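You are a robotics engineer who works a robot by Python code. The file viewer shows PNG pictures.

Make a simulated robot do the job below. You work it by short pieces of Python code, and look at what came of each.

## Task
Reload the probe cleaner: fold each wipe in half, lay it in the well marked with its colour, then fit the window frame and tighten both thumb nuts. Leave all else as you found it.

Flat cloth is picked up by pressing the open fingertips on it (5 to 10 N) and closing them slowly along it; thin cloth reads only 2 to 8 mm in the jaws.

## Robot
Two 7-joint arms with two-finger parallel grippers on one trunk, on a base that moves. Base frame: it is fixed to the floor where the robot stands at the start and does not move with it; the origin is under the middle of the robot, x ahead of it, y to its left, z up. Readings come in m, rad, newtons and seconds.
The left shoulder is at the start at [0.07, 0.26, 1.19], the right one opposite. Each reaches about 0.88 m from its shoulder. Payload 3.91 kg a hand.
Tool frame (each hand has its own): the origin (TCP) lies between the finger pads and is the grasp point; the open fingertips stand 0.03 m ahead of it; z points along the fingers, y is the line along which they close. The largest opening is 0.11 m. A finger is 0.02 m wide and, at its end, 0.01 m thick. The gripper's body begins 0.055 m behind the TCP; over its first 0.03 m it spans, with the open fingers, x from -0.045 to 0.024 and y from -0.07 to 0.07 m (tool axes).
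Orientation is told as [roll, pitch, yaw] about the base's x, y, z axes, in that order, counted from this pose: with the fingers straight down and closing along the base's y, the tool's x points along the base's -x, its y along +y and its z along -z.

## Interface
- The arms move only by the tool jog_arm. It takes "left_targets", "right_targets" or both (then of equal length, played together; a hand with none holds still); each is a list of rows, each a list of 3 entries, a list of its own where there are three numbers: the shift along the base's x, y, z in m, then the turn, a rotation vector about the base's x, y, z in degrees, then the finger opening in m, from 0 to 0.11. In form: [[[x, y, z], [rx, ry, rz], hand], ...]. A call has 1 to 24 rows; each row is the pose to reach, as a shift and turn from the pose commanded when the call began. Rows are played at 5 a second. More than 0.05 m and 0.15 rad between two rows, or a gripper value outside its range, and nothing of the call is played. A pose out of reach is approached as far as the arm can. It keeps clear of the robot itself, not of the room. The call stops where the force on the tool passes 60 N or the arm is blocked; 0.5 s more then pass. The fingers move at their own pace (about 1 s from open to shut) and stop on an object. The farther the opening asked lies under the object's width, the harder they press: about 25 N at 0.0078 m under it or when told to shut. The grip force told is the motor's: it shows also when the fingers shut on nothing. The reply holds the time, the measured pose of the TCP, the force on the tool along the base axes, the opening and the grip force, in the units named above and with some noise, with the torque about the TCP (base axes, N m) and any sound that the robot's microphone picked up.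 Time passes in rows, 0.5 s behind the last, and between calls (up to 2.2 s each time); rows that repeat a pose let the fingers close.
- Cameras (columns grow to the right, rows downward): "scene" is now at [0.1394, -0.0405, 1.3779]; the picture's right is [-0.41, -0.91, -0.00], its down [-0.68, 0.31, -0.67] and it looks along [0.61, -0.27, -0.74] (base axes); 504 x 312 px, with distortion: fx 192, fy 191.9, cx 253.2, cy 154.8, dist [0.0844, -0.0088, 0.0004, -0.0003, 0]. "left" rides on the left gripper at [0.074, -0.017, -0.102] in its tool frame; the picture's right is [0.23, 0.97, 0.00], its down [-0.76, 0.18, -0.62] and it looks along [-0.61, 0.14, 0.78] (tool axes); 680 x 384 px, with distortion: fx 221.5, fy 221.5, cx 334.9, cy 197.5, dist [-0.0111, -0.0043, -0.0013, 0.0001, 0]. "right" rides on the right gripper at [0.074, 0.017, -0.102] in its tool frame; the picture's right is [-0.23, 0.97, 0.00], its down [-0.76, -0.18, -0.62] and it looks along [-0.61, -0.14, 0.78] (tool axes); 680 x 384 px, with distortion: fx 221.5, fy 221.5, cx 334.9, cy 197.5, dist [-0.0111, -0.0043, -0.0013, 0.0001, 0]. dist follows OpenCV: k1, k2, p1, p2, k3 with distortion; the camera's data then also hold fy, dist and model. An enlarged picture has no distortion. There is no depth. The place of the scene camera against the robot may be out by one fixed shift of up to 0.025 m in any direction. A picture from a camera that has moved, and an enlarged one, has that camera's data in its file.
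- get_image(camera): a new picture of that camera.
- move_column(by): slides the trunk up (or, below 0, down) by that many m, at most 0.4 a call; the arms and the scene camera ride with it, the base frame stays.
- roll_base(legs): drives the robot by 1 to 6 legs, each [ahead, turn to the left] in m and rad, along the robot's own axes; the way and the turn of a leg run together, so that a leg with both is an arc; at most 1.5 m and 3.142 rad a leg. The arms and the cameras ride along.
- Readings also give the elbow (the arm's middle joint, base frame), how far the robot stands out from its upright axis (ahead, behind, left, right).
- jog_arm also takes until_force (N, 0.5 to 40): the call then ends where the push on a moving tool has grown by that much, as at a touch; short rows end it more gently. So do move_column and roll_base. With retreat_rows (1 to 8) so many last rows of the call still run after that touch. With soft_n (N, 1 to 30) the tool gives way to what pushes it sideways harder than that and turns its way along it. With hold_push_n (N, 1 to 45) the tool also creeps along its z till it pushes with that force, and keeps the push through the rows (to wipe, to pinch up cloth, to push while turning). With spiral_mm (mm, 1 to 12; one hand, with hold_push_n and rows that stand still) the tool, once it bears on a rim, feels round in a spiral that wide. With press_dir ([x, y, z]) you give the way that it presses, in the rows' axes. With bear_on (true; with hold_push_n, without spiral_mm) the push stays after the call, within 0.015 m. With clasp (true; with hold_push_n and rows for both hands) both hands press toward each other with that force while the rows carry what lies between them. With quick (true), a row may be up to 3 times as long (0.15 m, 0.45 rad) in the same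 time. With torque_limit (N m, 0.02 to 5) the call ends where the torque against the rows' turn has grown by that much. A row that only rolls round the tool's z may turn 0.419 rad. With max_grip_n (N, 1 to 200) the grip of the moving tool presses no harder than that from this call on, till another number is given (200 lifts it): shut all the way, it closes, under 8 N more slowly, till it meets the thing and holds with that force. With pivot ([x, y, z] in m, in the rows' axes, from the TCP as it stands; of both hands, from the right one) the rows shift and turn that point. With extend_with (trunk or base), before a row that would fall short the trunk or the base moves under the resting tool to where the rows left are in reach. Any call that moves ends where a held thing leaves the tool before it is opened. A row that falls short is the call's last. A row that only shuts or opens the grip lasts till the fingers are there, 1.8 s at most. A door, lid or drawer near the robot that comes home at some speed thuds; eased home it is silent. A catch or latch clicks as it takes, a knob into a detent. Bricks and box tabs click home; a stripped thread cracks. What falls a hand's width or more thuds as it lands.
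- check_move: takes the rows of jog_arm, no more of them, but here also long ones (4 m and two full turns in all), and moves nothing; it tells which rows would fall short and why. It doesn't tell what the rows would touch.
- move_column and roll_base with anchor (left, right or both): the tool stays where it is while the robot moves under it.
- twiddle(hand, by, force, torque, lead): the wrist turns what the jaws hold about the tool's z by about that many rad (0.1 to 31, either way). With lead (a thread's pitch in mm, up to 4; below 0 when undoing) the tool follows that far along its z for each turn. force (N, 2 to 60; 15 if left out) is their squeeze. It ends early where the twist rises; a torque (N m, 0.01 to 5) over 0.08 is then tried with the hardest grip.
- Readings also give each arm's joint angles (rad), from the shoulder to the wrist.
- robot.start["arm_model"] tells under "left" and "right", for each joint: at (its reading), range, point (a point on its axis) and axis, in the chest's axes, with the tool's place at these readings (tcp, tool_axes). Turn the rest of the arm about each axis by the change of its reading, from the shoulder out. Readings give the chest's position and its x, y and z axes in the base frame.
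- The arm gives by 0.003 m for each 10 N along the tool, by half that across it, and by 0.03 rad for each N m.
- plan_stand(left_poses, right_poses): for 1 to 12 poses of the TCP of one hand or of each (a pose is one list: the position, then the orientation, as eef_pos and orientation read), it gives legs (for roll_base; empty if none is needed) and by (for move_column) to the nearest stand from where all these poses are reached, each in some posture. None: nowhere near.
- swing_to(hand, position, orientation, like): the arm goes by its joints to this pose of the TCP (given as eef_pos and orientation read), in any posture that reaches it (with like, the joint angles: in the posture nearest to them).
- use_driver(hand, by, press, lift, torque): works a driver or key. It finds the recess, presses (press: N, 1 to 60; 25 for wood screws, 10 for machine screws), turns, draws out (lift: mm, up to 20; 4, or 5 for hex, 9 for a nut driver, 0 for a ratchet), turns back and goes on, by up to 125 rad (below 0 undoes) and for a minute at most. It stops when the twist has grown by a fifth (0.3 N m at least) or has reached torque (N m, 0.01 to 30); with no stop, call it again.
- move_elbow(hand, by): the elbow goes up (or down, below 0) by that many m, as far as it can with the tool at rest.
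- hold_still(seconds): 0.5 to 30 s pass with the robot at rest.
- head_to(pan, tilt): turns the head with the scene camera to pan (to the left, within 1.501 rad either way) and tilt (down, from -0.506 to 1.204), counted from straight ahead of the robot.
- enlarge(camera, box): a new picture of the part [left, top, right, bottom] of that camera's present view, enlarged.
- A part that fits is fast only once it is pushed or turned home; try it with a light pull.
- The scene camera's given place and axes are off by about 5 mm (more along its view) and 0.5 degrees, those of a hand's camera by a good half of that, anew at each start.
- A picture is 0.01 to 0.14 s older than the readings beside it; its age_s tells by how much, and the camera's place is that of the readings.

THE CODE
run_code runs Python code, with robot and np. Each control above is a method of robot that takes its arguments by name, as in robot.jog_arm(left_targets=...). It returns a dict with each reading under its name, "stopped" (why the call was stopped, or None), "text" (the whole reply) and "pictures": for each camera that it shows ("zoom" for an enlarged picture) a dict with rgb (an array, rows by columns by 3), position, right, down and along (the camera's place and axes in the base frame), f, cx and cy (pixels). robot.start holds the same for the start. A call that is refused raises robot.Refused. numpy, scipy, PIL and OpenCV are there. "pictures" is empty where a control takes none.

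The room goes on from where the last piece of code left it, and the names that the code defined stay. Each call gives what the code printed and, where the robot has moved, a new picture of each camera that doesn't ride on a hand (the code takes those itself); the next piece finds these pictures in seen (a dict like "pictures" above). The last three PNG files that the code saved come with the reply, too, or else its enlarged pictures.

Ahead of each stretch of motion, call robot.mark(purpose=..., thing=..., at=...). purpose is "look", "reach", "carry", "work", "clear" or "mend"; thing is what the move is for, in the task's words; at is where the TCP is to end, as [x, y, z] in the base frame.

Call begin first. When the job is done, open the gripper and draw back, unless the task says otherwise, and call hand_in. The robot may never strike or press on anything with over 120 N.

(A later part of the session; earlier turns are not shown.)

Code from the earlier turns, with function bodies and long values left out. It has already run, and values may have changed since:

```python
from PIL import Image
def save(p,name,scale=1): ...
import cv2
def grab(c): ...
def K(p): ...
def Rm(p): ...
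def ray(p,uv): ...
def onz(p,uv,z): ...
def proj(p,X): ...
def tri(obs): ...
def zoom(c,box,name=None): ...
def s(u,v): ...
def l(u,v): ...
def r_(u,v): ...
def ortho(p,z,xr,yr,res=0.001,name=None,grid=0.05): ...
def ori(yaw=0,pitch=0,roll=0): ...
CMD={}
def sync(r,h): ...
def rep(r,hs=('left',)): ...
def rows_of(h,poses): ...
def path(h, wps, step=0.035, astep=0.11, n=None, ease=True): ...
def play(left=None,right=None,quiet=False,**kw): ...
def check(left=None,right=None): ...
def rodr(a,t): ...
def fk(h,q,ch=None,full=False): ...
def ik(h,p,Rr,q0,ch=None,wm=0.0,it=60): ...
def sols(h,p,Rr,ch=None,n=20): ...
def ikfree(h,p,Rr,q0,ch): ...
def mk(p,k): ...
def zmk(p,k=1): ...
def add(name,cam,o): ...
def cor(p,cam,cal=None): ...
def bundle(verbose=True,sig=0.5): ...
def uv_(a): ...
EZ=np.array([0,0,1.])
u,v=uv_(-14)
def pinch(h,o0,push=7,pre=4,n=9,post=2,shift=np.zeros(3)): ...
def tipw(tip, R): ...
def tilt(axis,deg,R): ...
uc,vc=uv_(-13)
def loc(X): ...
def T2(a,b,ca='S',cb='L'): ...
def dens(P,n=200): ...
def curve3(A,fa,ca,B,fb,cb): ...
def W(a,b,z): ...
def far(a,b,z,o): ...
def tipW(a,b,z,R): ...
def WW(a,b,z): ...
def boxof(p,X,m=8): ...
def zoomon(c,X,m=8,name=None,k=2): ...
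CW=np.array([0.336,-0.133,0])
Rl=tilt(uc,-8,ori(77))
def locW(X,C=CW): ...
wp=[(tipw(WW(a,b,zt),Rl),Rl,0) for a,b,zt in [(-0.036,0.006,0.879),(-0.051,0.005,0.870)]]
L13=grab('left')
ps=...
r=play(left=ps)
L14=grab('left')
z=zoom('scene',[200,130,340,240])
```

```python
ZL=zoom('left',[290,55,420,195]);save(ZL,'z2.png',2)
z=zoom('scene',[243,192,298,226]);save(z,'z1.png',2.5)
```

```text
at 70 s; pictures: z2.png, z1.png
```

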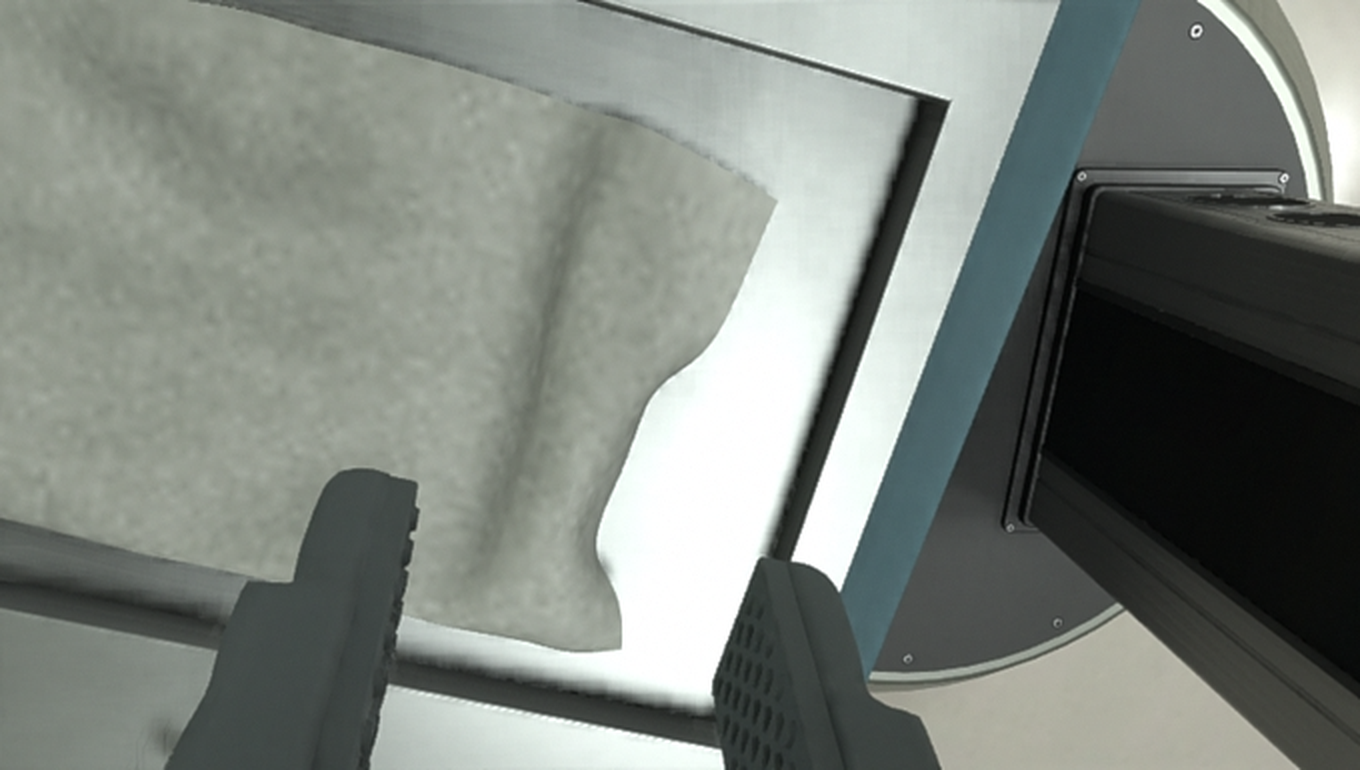

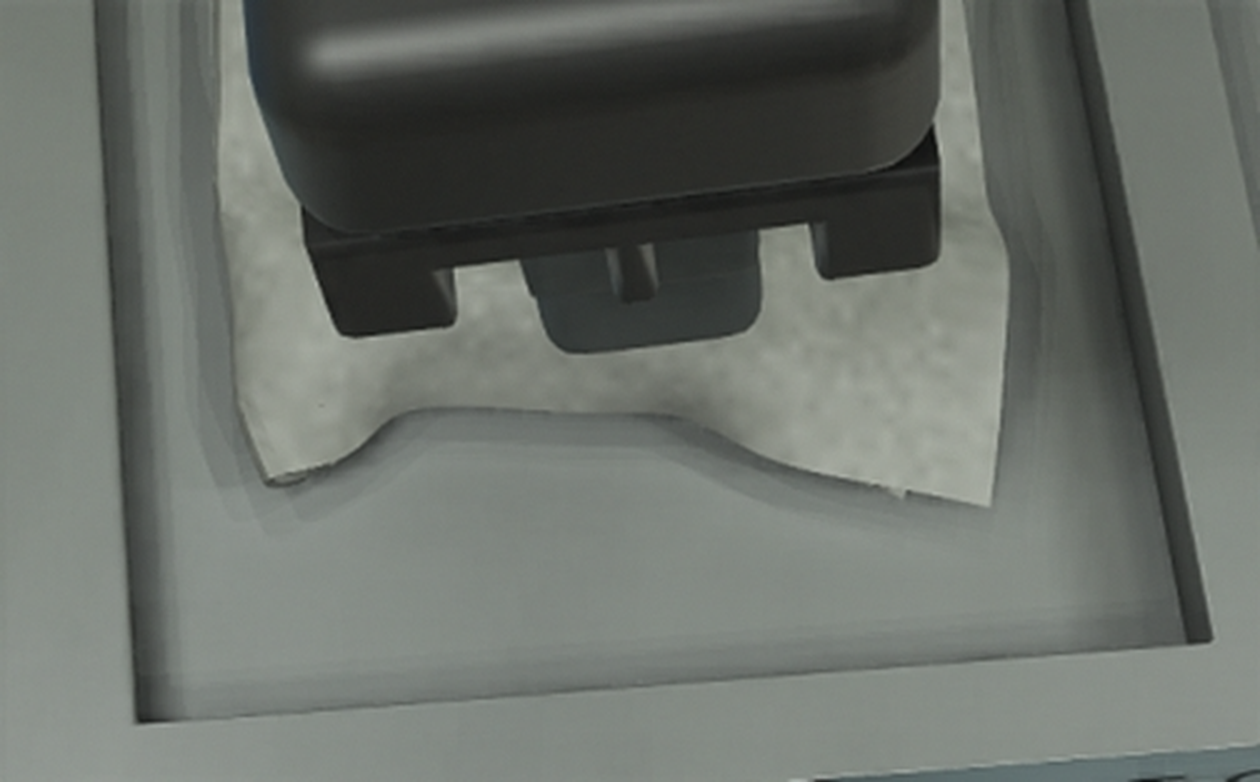

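```python
def zoomavg(c,box,n=6):
    ps=[zoom(c,box) for _ in range(n)]
    p=dict(ps[0]);p['rgb']=np.mean([np.asarray(q['rgb'],float) for q in ps],axis=0);return p
def samp(p,P):
    sh=P.shape[:-1];P=P.reshape(-1,3)
    c=(P-np.array(p['position']))@Rm(p).T
    x=c[:,0]/c[:,2];y=c[:,1]/c[:,2]
    d=p.get('dist',None);d=np.zeros(5) if d is None else d
    r2=x*x+y*y;k=1+d[0]*r2+d[1]*r2*r2
    uu=(x*k+2*d[2]*x*y+d[3]*(r2+2*x*x))*p['f']+p['cx'];vv=(y*k+d[2]*(r2+2*y*y)+2*d[3]*x*y)*p.get('fy',p['f'])+p['cy']
    return cv2.remap(np.asarray(p['rgb'],np.float32),uu.reshape(sh).astype(np.float32),vv.reshape(sh).astype(np.float32),cv2.INTER_CUBIC)
A=cor(zoomavg('scene',[243,192,298,226]),'S');B=cor(zoomavg('left',[290,55,420,195]),'L')
aa=np.arange(-0.03,-0.11,-0.00025);bb=np.arange(0.065,-0.065,-0.00025)
AA,BB=np.meshgrid(aa,bb,indexing='ij')
def plane(C,z): return C+AA[...,None]*uc+BB[...,None]*vc+EZ*z
def hp(im):
    g=im.mean(2);g=cv2.GaussianBlur(g,(0,0),1.5)-cv2.GaussianBlur(g,(0,0),6);return np.clip(g,-6,6)
zs=np.arange(0.855,0.886,0.0005);best=[]
for du in [-0.002,-0.0015,-0.001,-0.0005,0,0.0005,0.001,0.0015,0.002]:
    sc=[]
    for z_ in zs:
        a=hp(samp(A,plane(CW+uc*du,z_)));b=hp(samp(B,plane(CW,z_)))
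        G=lambda x:cv2.GaussianBlur(x,(0,0),12)
        sc.append(G(a*b)/np.sqrt(G(a*a)*G(b*b)+1e-6))
    sc=np.array(sc);reg=(AA<-0.055)&(AA>-0.072)&(BB<-0.015)&(BB>-0.04)
    best.append((sc.max(0)[reg].mean(),du,sc))
print([(round(b[0],2),b[1]) for b in best])
sc=max(best,key=lambda b:b[0])[2];H=zs[sc.argmax(0)];Q=sc.max(0)
for i in range(40,220,16):
    print('%.3f'%aa[i],' '.join(('%5.1f'%((H[i,j]-0.86)*1000) if Q[i,j]>0.45 else '    .') for j in range(80,460,24)))
print('      ',' '.join('%5.0f'%(bb[j]*1000) for j in range(80,460,24)))
im=np.vstack([samp(A,plane(CW,0.864)),samp(B,plane(CW,0.864))]);Image.fromarray(np.clip(im,0,255).astype(np.uint8)).resize((1040,1280)).save('o1.png')
```

```text
[(np.float32(0.27), -0.002), (np.float32(0.26), -0.0015), (np.float32(0.24), -0.001), (np.float32(0.23), -0.0005), (np.float32(0.24), 0), (np.float32(0.28), 0.0005), (np.float32(0.33), 0.001), (np.float32(0.38), 0.0015), (np.float32(0.41), 0.002)]
-0.040  25.5     .     .     .     .     .     .     .     .     .     .     .     .     .   4.0     .
-0.044  25.0  25.0     .     .     .     .     .     .     .     .     .     .     .     .     .     .
-0.048  25.0  26.0     .     .     .     .     .     .     .  12.5     .     .     .     .     .     .
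-0.052  25.0     .     .     .   2.0   3.5     .  11.0  12.5  13.0   9.5     .     .     .     .     .
-0.056  26.0     .     .     .     .     .     .     .     .     .   8.5     .     .     .     .  21.5
-0.060  26.0     .  -3.5     .     .     .     .     .     .     .     .     .     .     .     .  22.5
-0.064  26.0     .     .     .  -3.0  -5.0     .     .     .     .     .     .     .   9.5     .     .
-0.068  26.0     .     .  -3.5  -2.5  -2.0  17.5  18.5  21.0     .     .  11.5   9.5   9.0     .     .
-0.072  26.0     .     .  -4.0  -3.5  -3.0  17.5  19.0  21.0     .  12.5  11.0   9.0   8.5     .     .
-0.076  26.0     .  -3.5  -4.5  -3.5  -3.0  -3.0  -3.0   1.0   2.5     .     .     .     .  25.0     .
-0.080  26.0   3.5  -3.5  -4.5  -3.5  -3.5  -3.5  -2.5  -1.0   3.0     .     .     .     .     .     .
-0.084     .     .  -5.0     .     .     .     .     .  -1.0  -1.0  -1.0   0.5  -0.5     .     .     .
          45    39    33    27    21    15     9     3    -3    -9   -15   -21   -27   -33   -39   -45
at 70 s; pictures: o1.png
```

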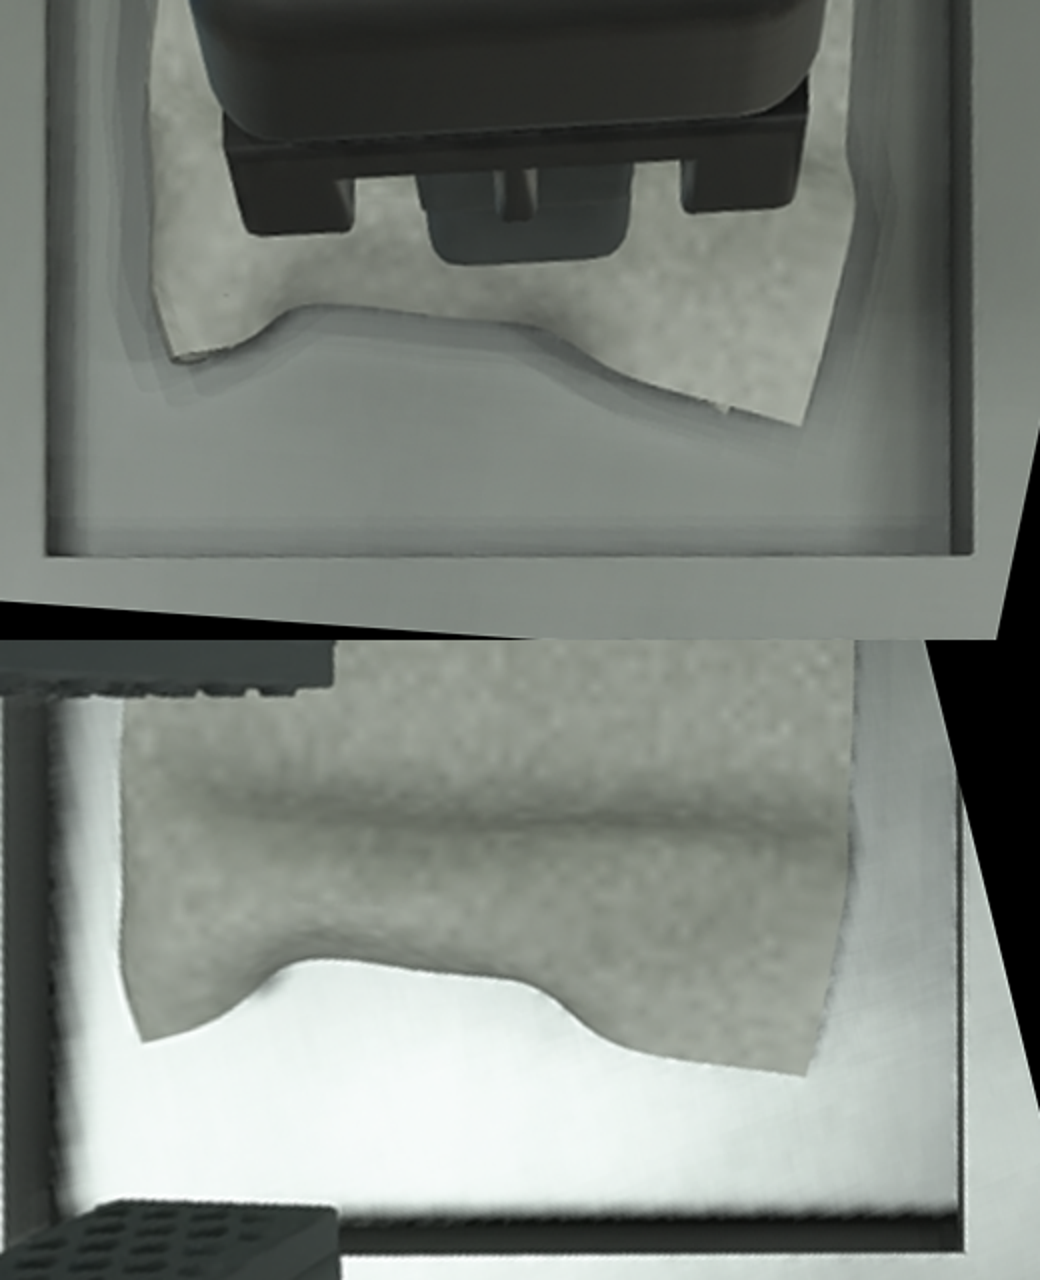

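```python
Rl2=tilt(uc,-6,ori(77))
ps=path('left',[(tipw(WW(-0.061,0.007,0.90),Rl),Rl,0.008),(tipw(WW(-0.061,0.008,0.880),Rl),Rl,0.0)],step=0.014)
robot.mark(purpose='mend',thing='white wipe',at=list(tipw(WW(-0.063,0.008,0.863),Rl)))
r=play(left=ps)
ps=[(tipw(WW(a,0.008,zt),Rl),Rl,0) for a,zt in [(-0.060,0.876),(-0.059,0.872),(-0.059,0.869),(-0.061,0.866),(-0.063,0.864),(-0.064,0.862),(-0.064,0.860),(-0.064,0.858)]]
r=play(left=ps,until_force=3)
print('tip',locW(np.array(r['left_eef_pos'])-Rl.apply([0,0,0.03])))
L15=grab('left');save(L15,'left.png',2)
z=zoom('left',[290,100,420,220]);save(z,'z1.png',2)
```

```text
t 71.5 stopped: None
left p [0.2805, -0.1074, 0.909] rpy [ 0.2  8.  77.5] F [-0.1, 0.6, 0.0] M [0.0, 0.01, -0.02] open 0.0003 grip 17.1 q [1.84, -0.342, -1.864, 2.018, -0.997, -0.002, -1.021]
left joints allow a turn about the tool's z of: [1.92, -4.014]
t 73.2 stopped: stopped in row 6 (left hand): the force on the tool changed by as much as was asked; the commanded pose now lies on the row's line, as far along as the tool got
left p [0.2813, -0.1079, 0.8957] rpy [ 0.3  8.  77.5] F [-0.6, 0.7, 1.8] M [-0.01, -0.02, -0.01] open 0.0003 grip 17.4 q [1.81, -0.349, -1.894, 2.004, -0.99, -0.028, -1.037]
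left joints allow a turn about the tool's z of: [1.92, -4.014] | stopped in row 6 (left hand): the force on the tool changed by as much as was asked; the commanded pose now lies on the row's line, as far along as the tool got
tip [[-0.0589  0.008   0.866 ]]
at 73 s; pictures: scene, left.png, z1.png
```

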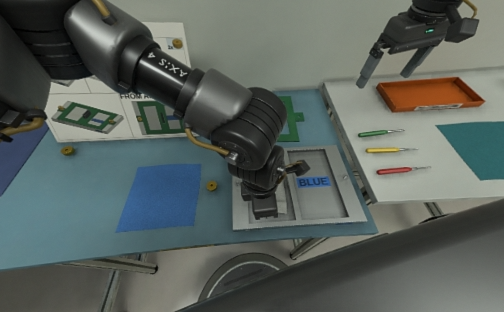

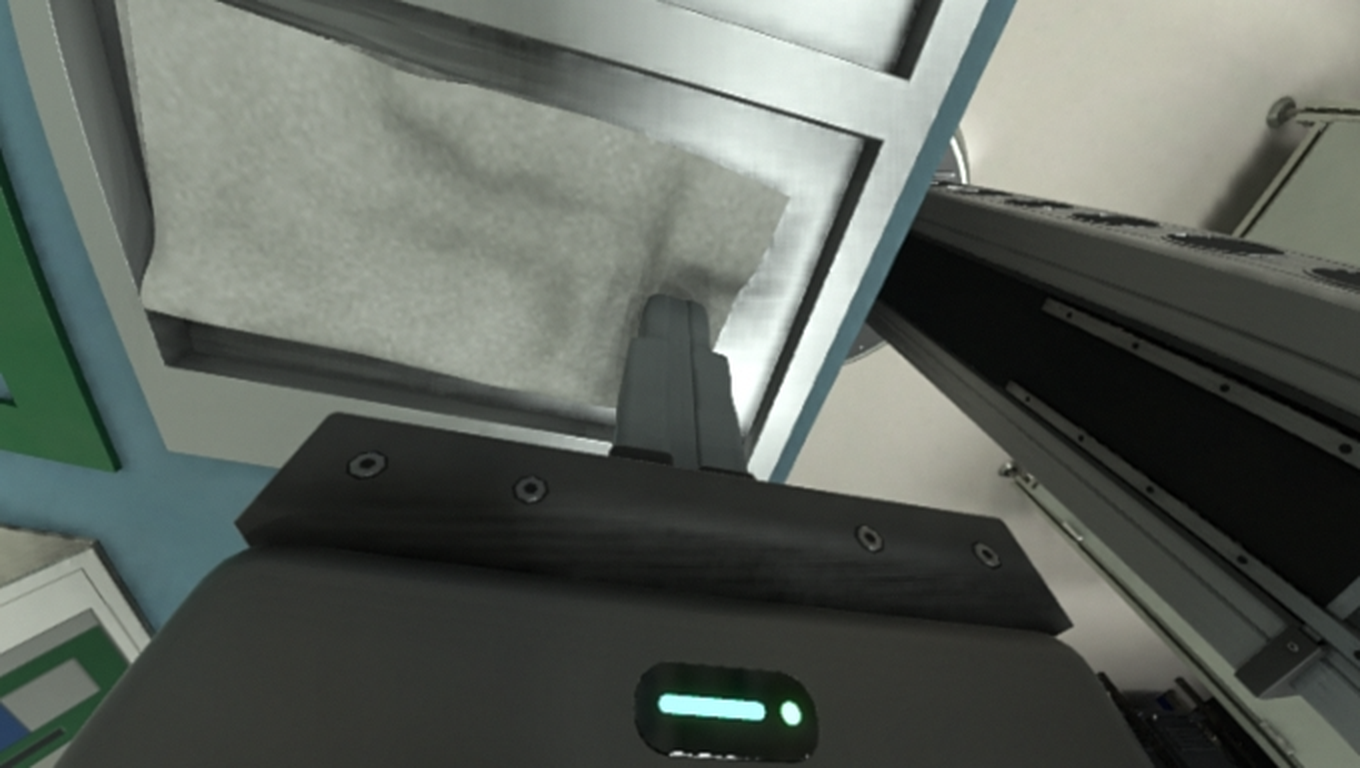

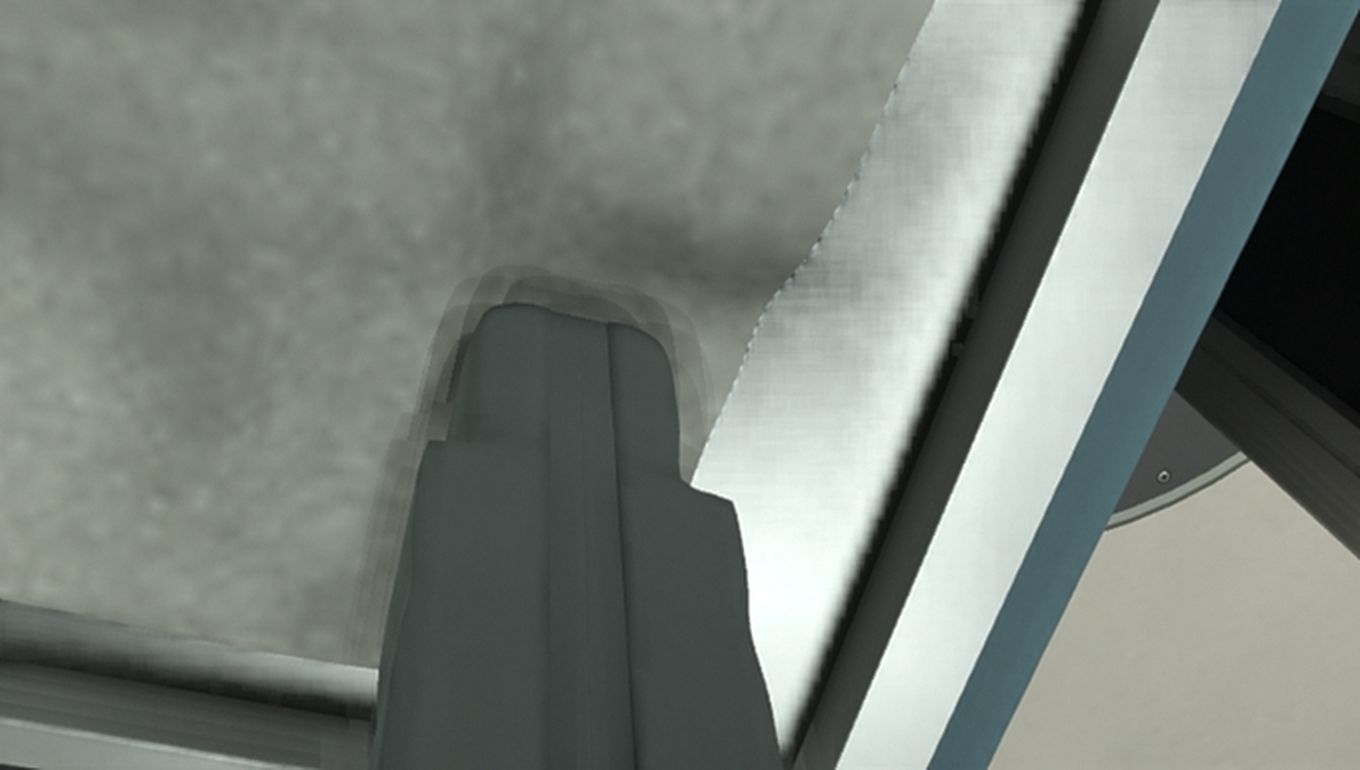

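```python
Mb=np.array([0.420,0.2273,0])
Rb=tilt(u,-1.2,ori(166))
Pb=Mb-v*0.0105
c=CMD['left']
ps=path('left',[(c['p']+[0.002,0.004,0.04],None,0.005),([0.33,0.0,0.975],ori(105),0.02),(Pb+[-0.008,-0.03,0.945],ori(158),0.033),(Pb+EZ*0.91,Rb,0.035)],n=22)
r=check(left=ps)
robot.mark(purpose='reach',thing='blue wipe',at=list(Pb+EZ*0.882))
r=play(left=ps)
L16=grab('left');save(L16,'left.png',2)
ZW=zoom('scene',[228,140,335,232]);save(ZW,'z1.png',2.5)
ortho(cor(L16,'L'),0.8515,(0.28,0.53),(0.0,0.3),0.00025,'o1.png',grid=0.02);
```

```text
every row is in reach
t 78.3 stopped: None
left p [0.4155, 0.2162, 0.9108] rpy [  0.8  -0.1 166. ] F [0.0, -0.1, 0.6] M [-0.01, 0.02, -0.03] open 0.0349 grip 0.0 q [1.862, 0.546, -2.066, 2.231, -1.138, 0.0, -0.194]
left joints allow a turn about the tool's z of: [2.793, -3.142]
at 78 s; pictures: scene, left.png, z1.png, o1.png
```

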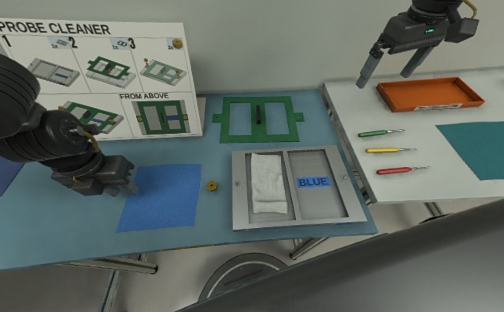

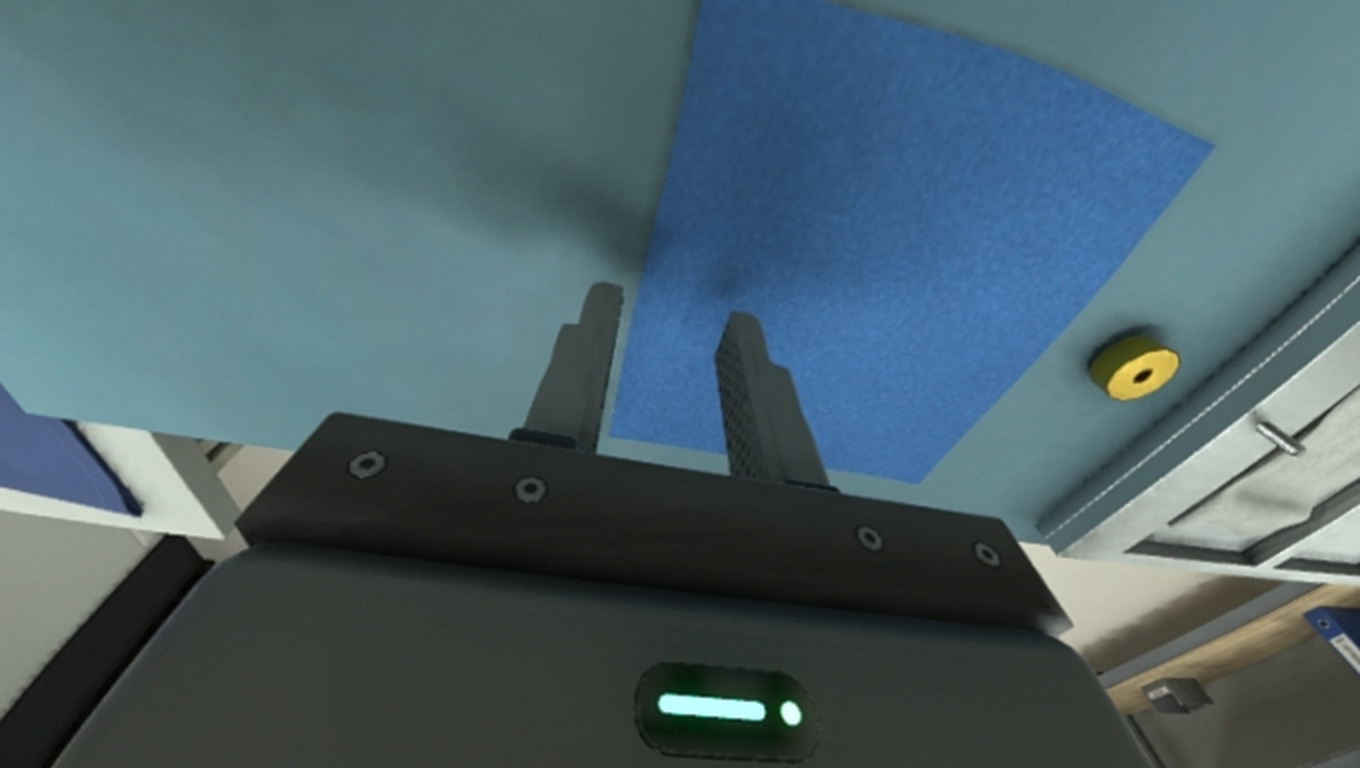

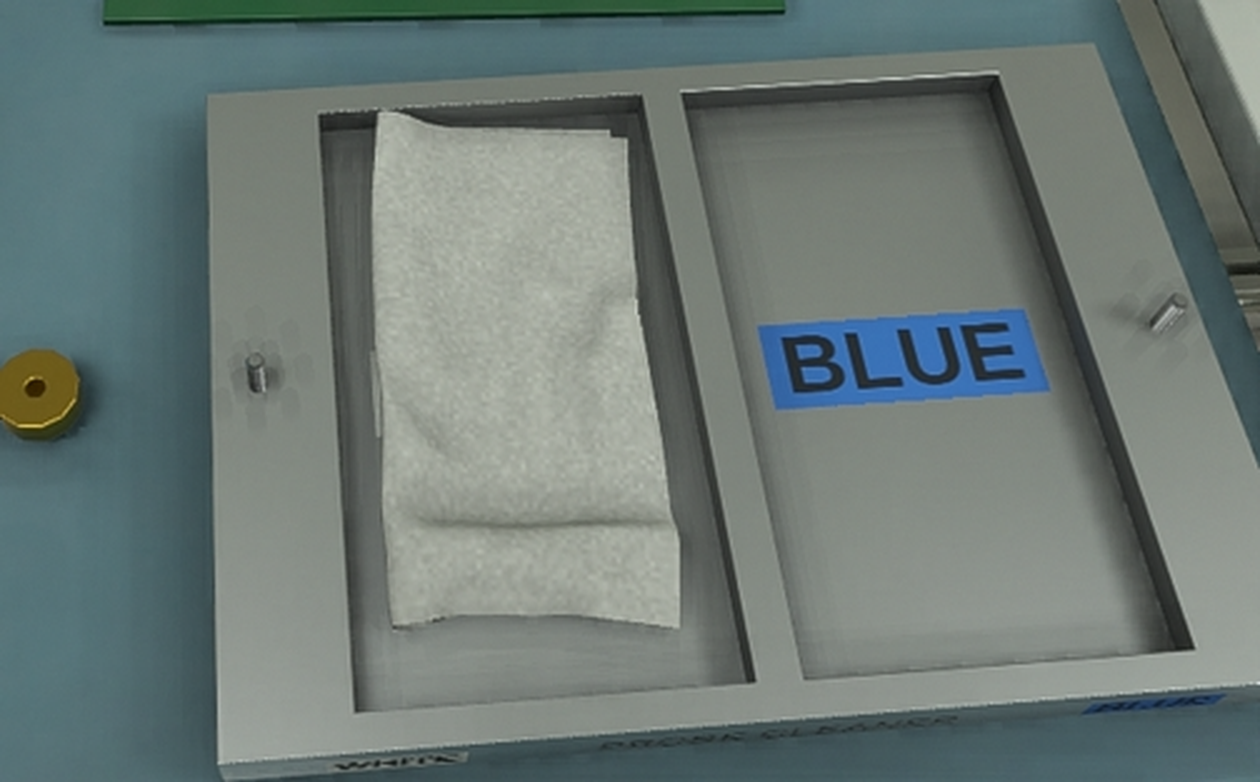

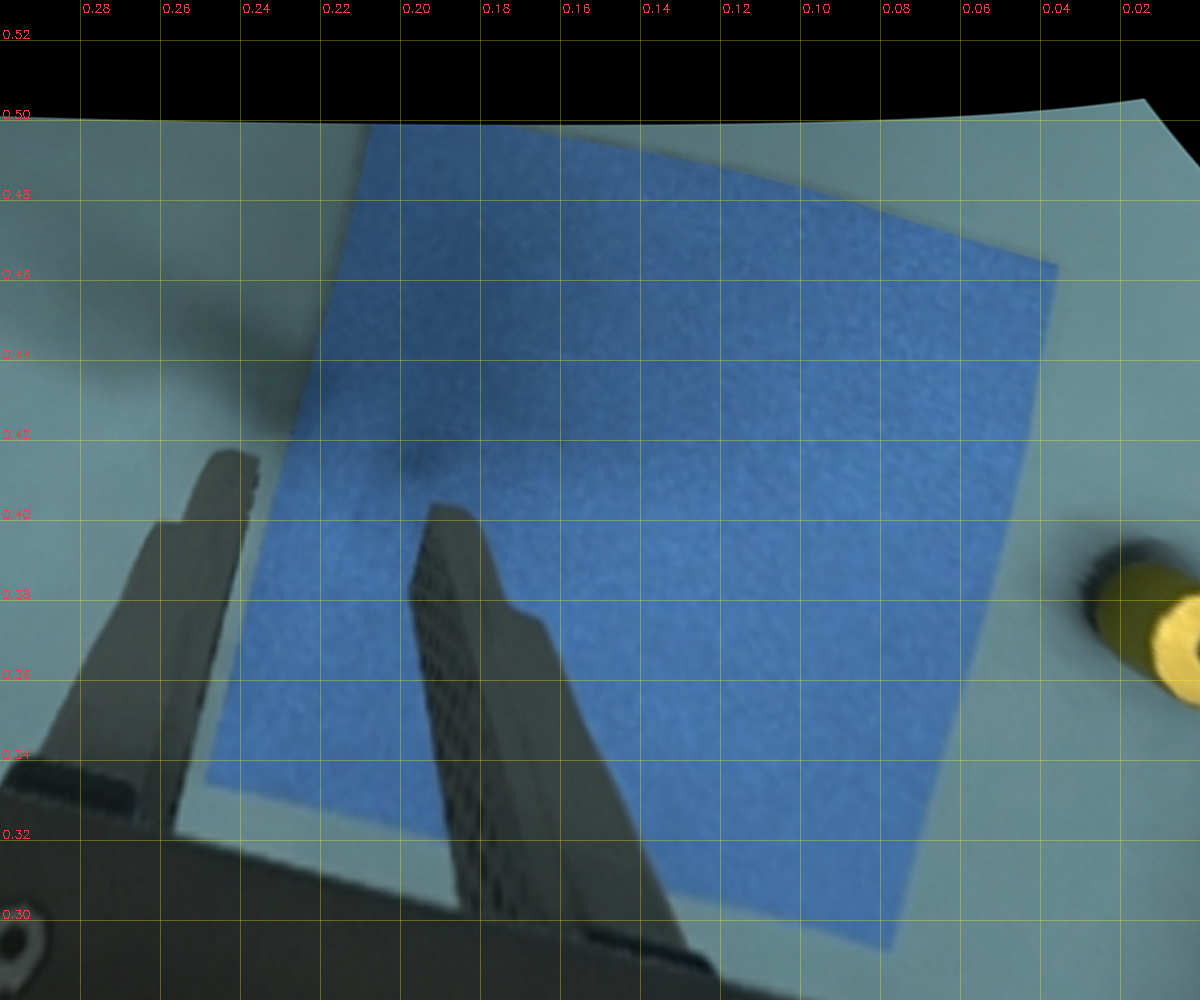

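```python
ZR=zoom('right',[460,0,680,120]);save(ZR,'right.png',2)
robot.mark(purpose='reach',thing='blue wipe',at=list(Pb+EZ*0.882))
r=play(left=path('left',[(Pb+EZ*0.890,Rb,0.035)],step=0.009))
r=play(left=path('left',[(Pb+EZ*0.876,Rb,0.035)],step=0.004,ease=False),until_force=3)
robot.mark(purpose='work',thing='blue wipe',at=list(Pb-v*0.016+EZ*0.881))
c=CMD['left']
ps=[(c['p'],c['R'],0.035)]*2+[(c['p']-v*0.0021*i,c['R'],max(0,0.035-0.0044*i)) for i in range(1,9)]+[(c['p']-v*0.0168,c['R'],0.0)]
r=play(left=ps,hold_push_n=6)
L17=grab('left');save(L17,'left.png',2)
z=zoom('scene',[95,150,215,240]);save(z,'z1.png',2.5)
```

```text
t 79.3 stopped: None
left p [0.4167, 0.217, 0.8897] rpy [  0.8  -0.2 166. ] F [-0.8, -0.5, 0.5] M [-0.03, 0.02, -0.02] open 0.0349 grip 0.0 q [1.812, 0.539, -2.08, 2.208, -1.127, -0.047, -0.213]
left joints allow a turn about the tool's z of: [2.793, -3.142]
t 80.8 stopped: stopped in row 4 (left hand): the force on the tool changed by as much as was asked; the commanded pose now lies on the row's line, as far along as the tool got
left p [0.4172, 0.2183, 0.8805] rpy [  0.8  -0.1 165.9] F [-0.3, 0.6, 0.5] M [0.01, 0.01, 0.0] open 0.0346 grip 0.1 q [1.789, 0.541, -2.086, 2.194, -1.122, -0.068, -0.229]
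left joints allow a turn about the tool's z of: [2.793, -3.142] | stopped in row 4 (left hand): the force on the tool changed by as much as was asked; the commanded pose now lies on the row's line, as far along as the tool got
t 83.3 stopped: None
left p [0.4137, 0.2021, 0.8817] rpy [  0.7   0.1 166.1] F [1.2, 4.3, 6.8] M [0.09, -0.01, 0.03] open 0.0029 grip 3.0 q [1.78, 0.497, -2.07, 2.203, -1.129, -0.077, -0.175]
left joints allow a turn about the tool's z of: [2.793, -3.142]
at 83 s; pictures: scene, right.png, left.png, z1.png
```

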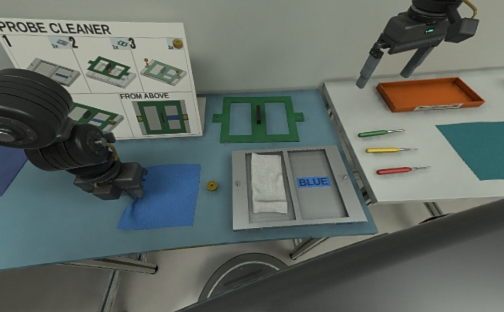

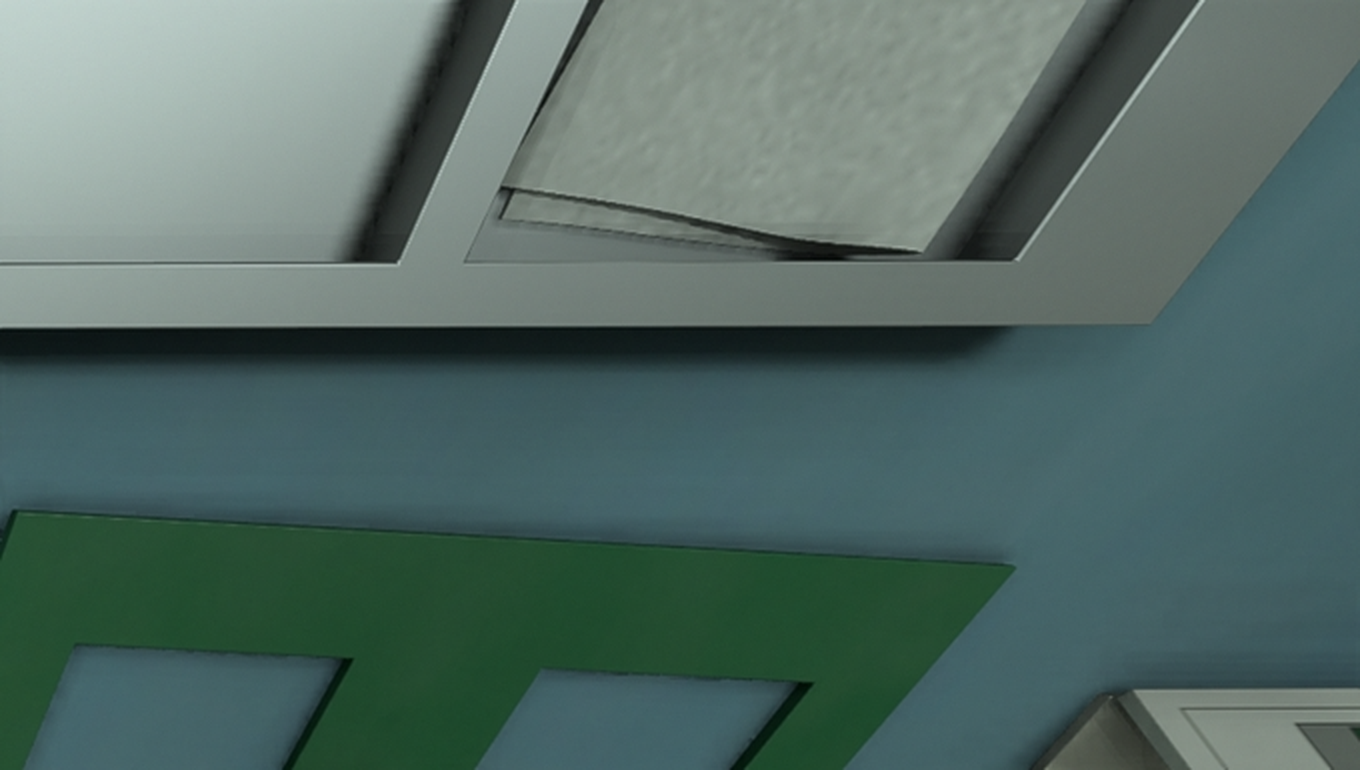

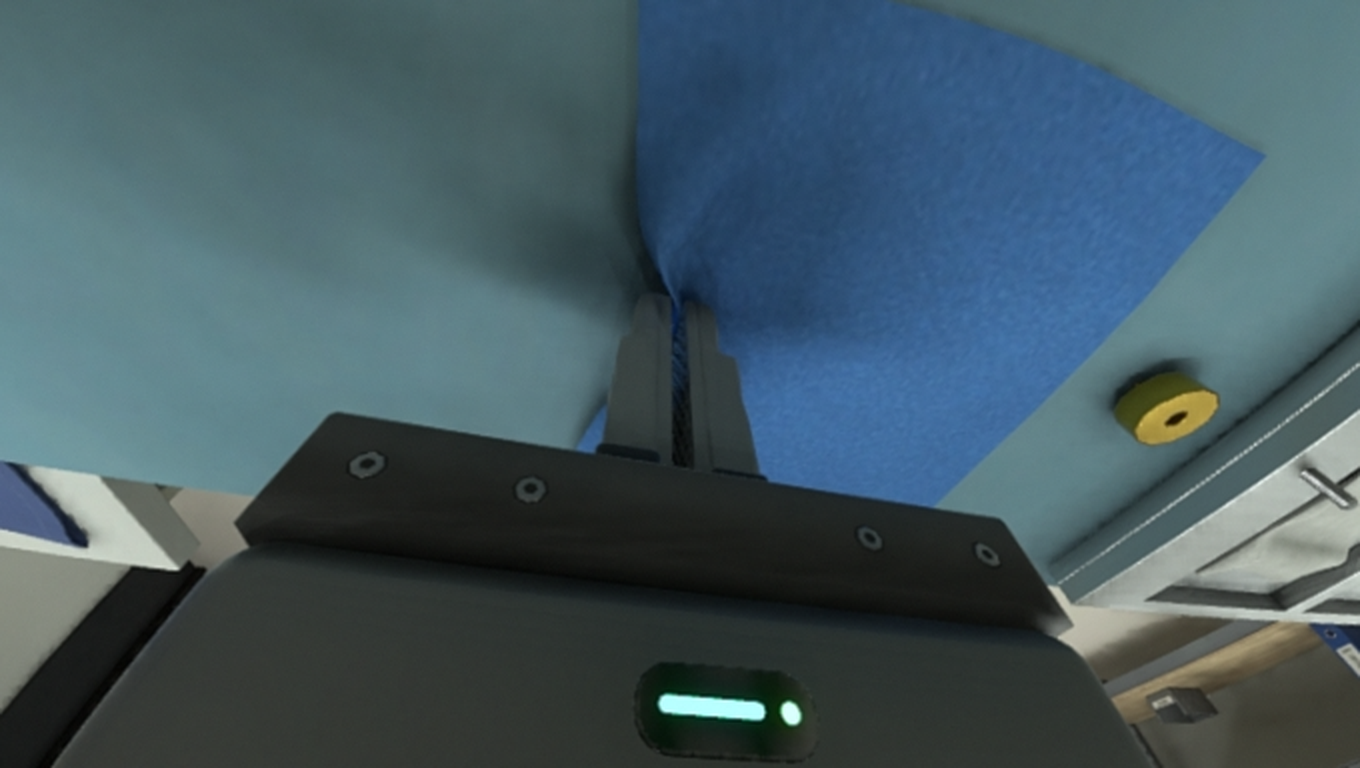

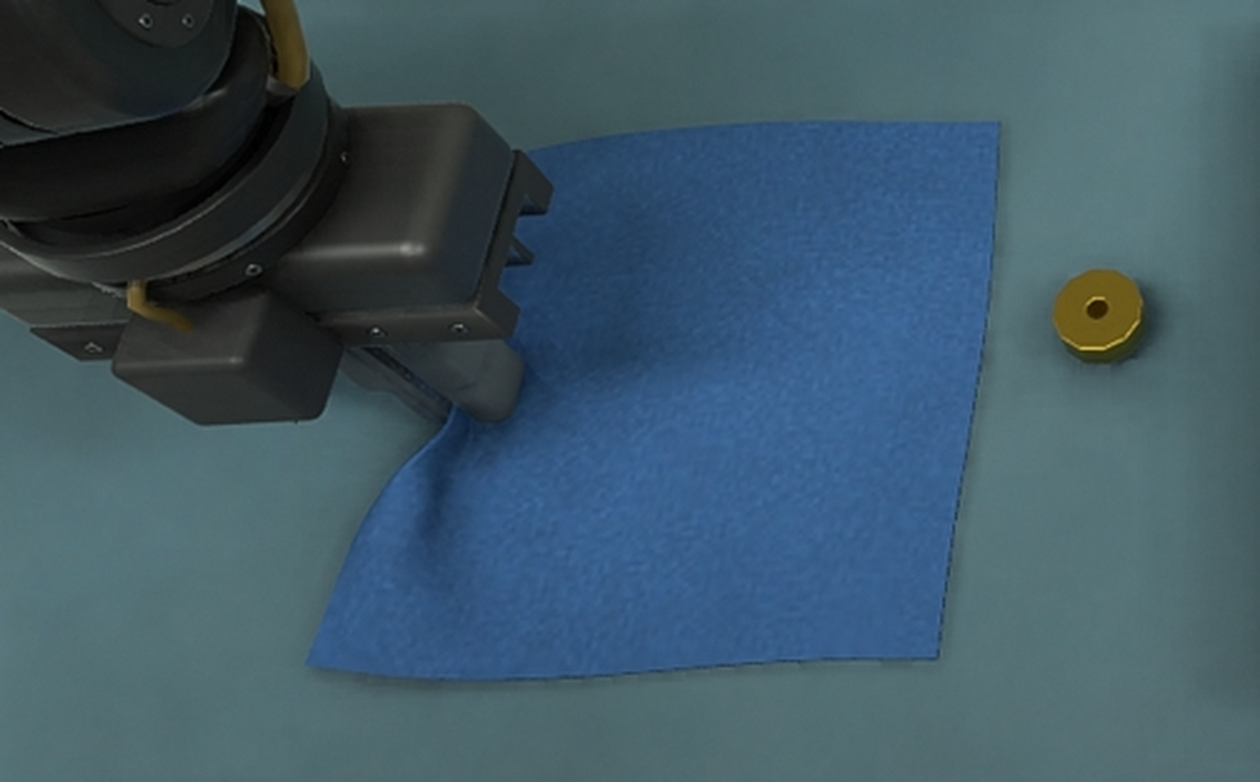

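```python
tip0=np.array([0.4137,0.2021,0.852]);R0_=ori(166)
wp=[]
for dv,dz,a in [(0.014,0.034,4),(0.058,0.060,18),(0.094,0.050,29)]:
    R=tilt(u,a,R0_);wp.append((tipw(tip0-v*dv+EZ*dz,R),R,0.0))
ps=path('left',wp,step=0.014,astep=0.07)
Re=tilt(u,33,R0_)
r=check(left=ps+[(tipw(tip0-v*0.127+EZ*0.015,Re),Re,0)])
if 'every row' in r['text']:
    robot.mark(purpose='work',thing='blue wipe',at=list(wp[-1][0]))
    r=play(left=ps)
    L18=grab('left');save(L18,'left.png',2)
    z=zoom('scene',[95,150,215,240]);save(z,'z1.png',2.5)
```

```text
every row is in reach
t 86.4 stopped: None
left p [0.386, 0.0965, 0.9248] rpy [-28.7  -0.1 165.9] F [-0.5, 1.1, 0.0] M [-0.04, -0.03, -0.01] open 0.003 grip 3.0 q [1.976, -0.246, -2.129, 2.063, -1.292, 0.251, 0.326]
left joints allow a turn about the tool's z of: [3.316, -2.618]
at 87 s; pictures: scene, left.png, z1.png
```

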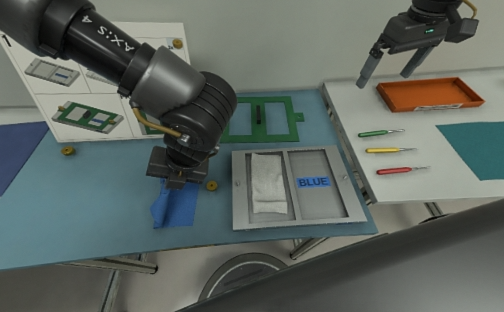

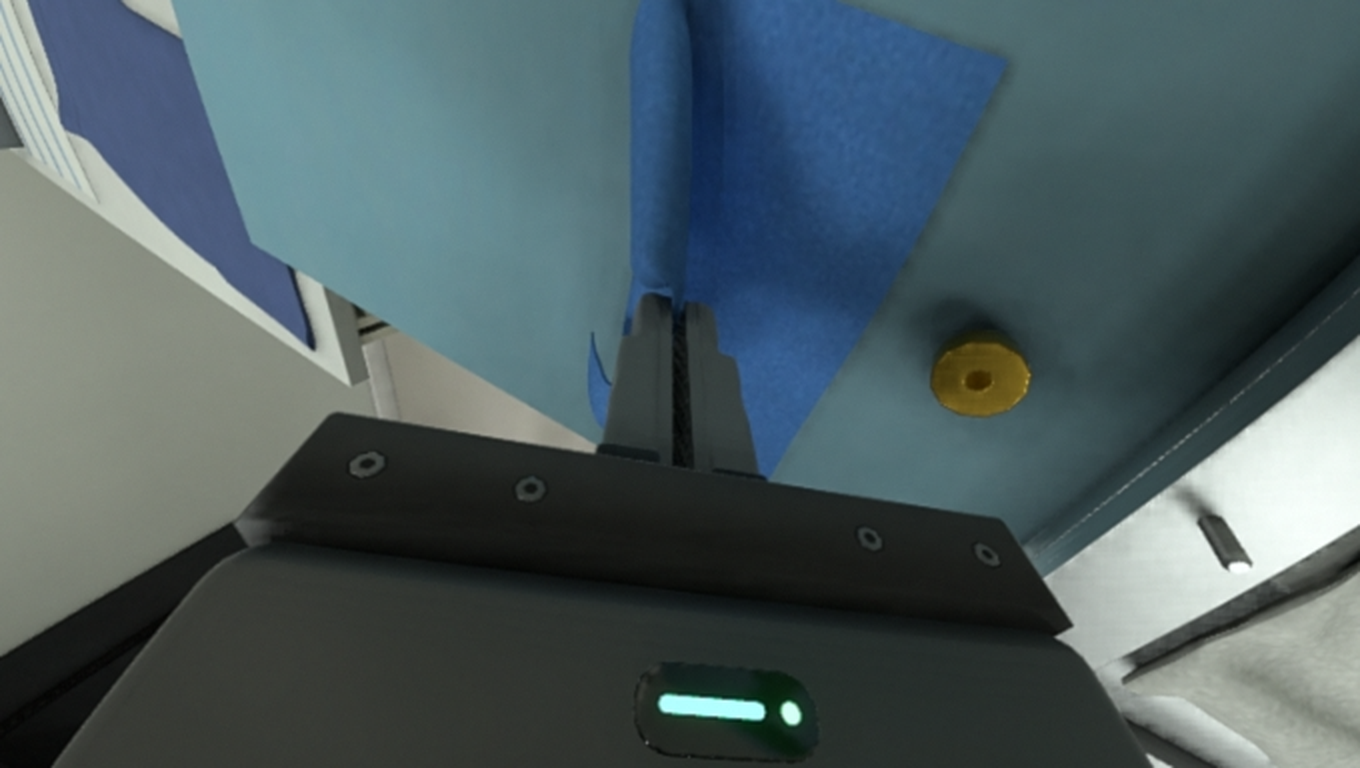

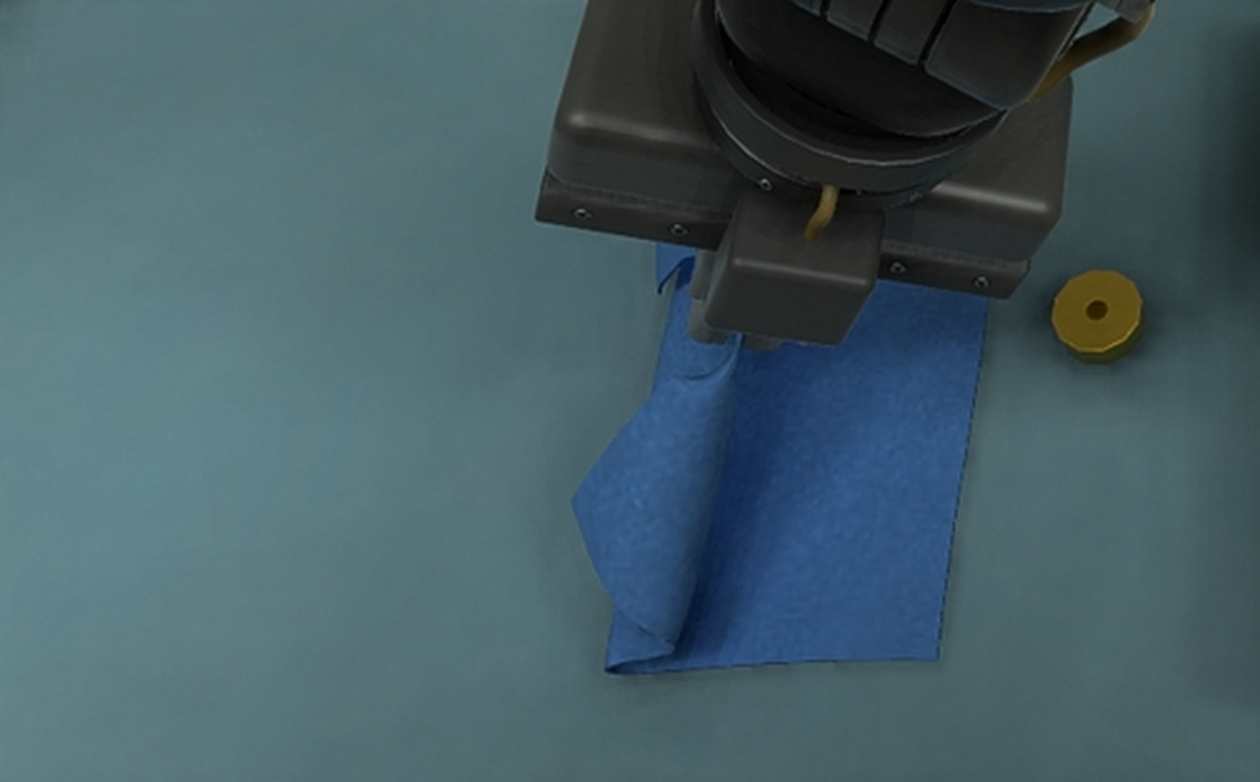

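```python
wp=[]
for dv,dz,a in [(0.114,0.032,30),(0.127,0.015,30)]:
    R=tilt(u,a,R0_);wp.append((tipw(tip0-v*dv+EZ*dz,R),R,0.0))
robot.mark(purpose='work',thing='blue wipe',at=list(wp[-1][0]))
r=play(left=path('left',wp,step=0.012,astep=0.07))
L19=grab('left');save(L19,'left.png',2)
z=zoom('scene',[115,150,235,240]);save(z,'z1.png',2.5)
```

```text
t 88.8 stopped: None
left p [0.3783, 0.0638, 0.8904] rpy [-29.7  -0.2 165.9] F [0.5, -0.2, 0.5] M [-0.03, 0.01, -0.01] open 0.003 grip 3.2 q [1.888, -0.358, -2.164, 1.944, -1.3, 0.239, 0.339]
left joints allow a turn about the tool's z of: [1.222, -2.618]
at 89 s; pictures: scene, left.png, z1.png
```

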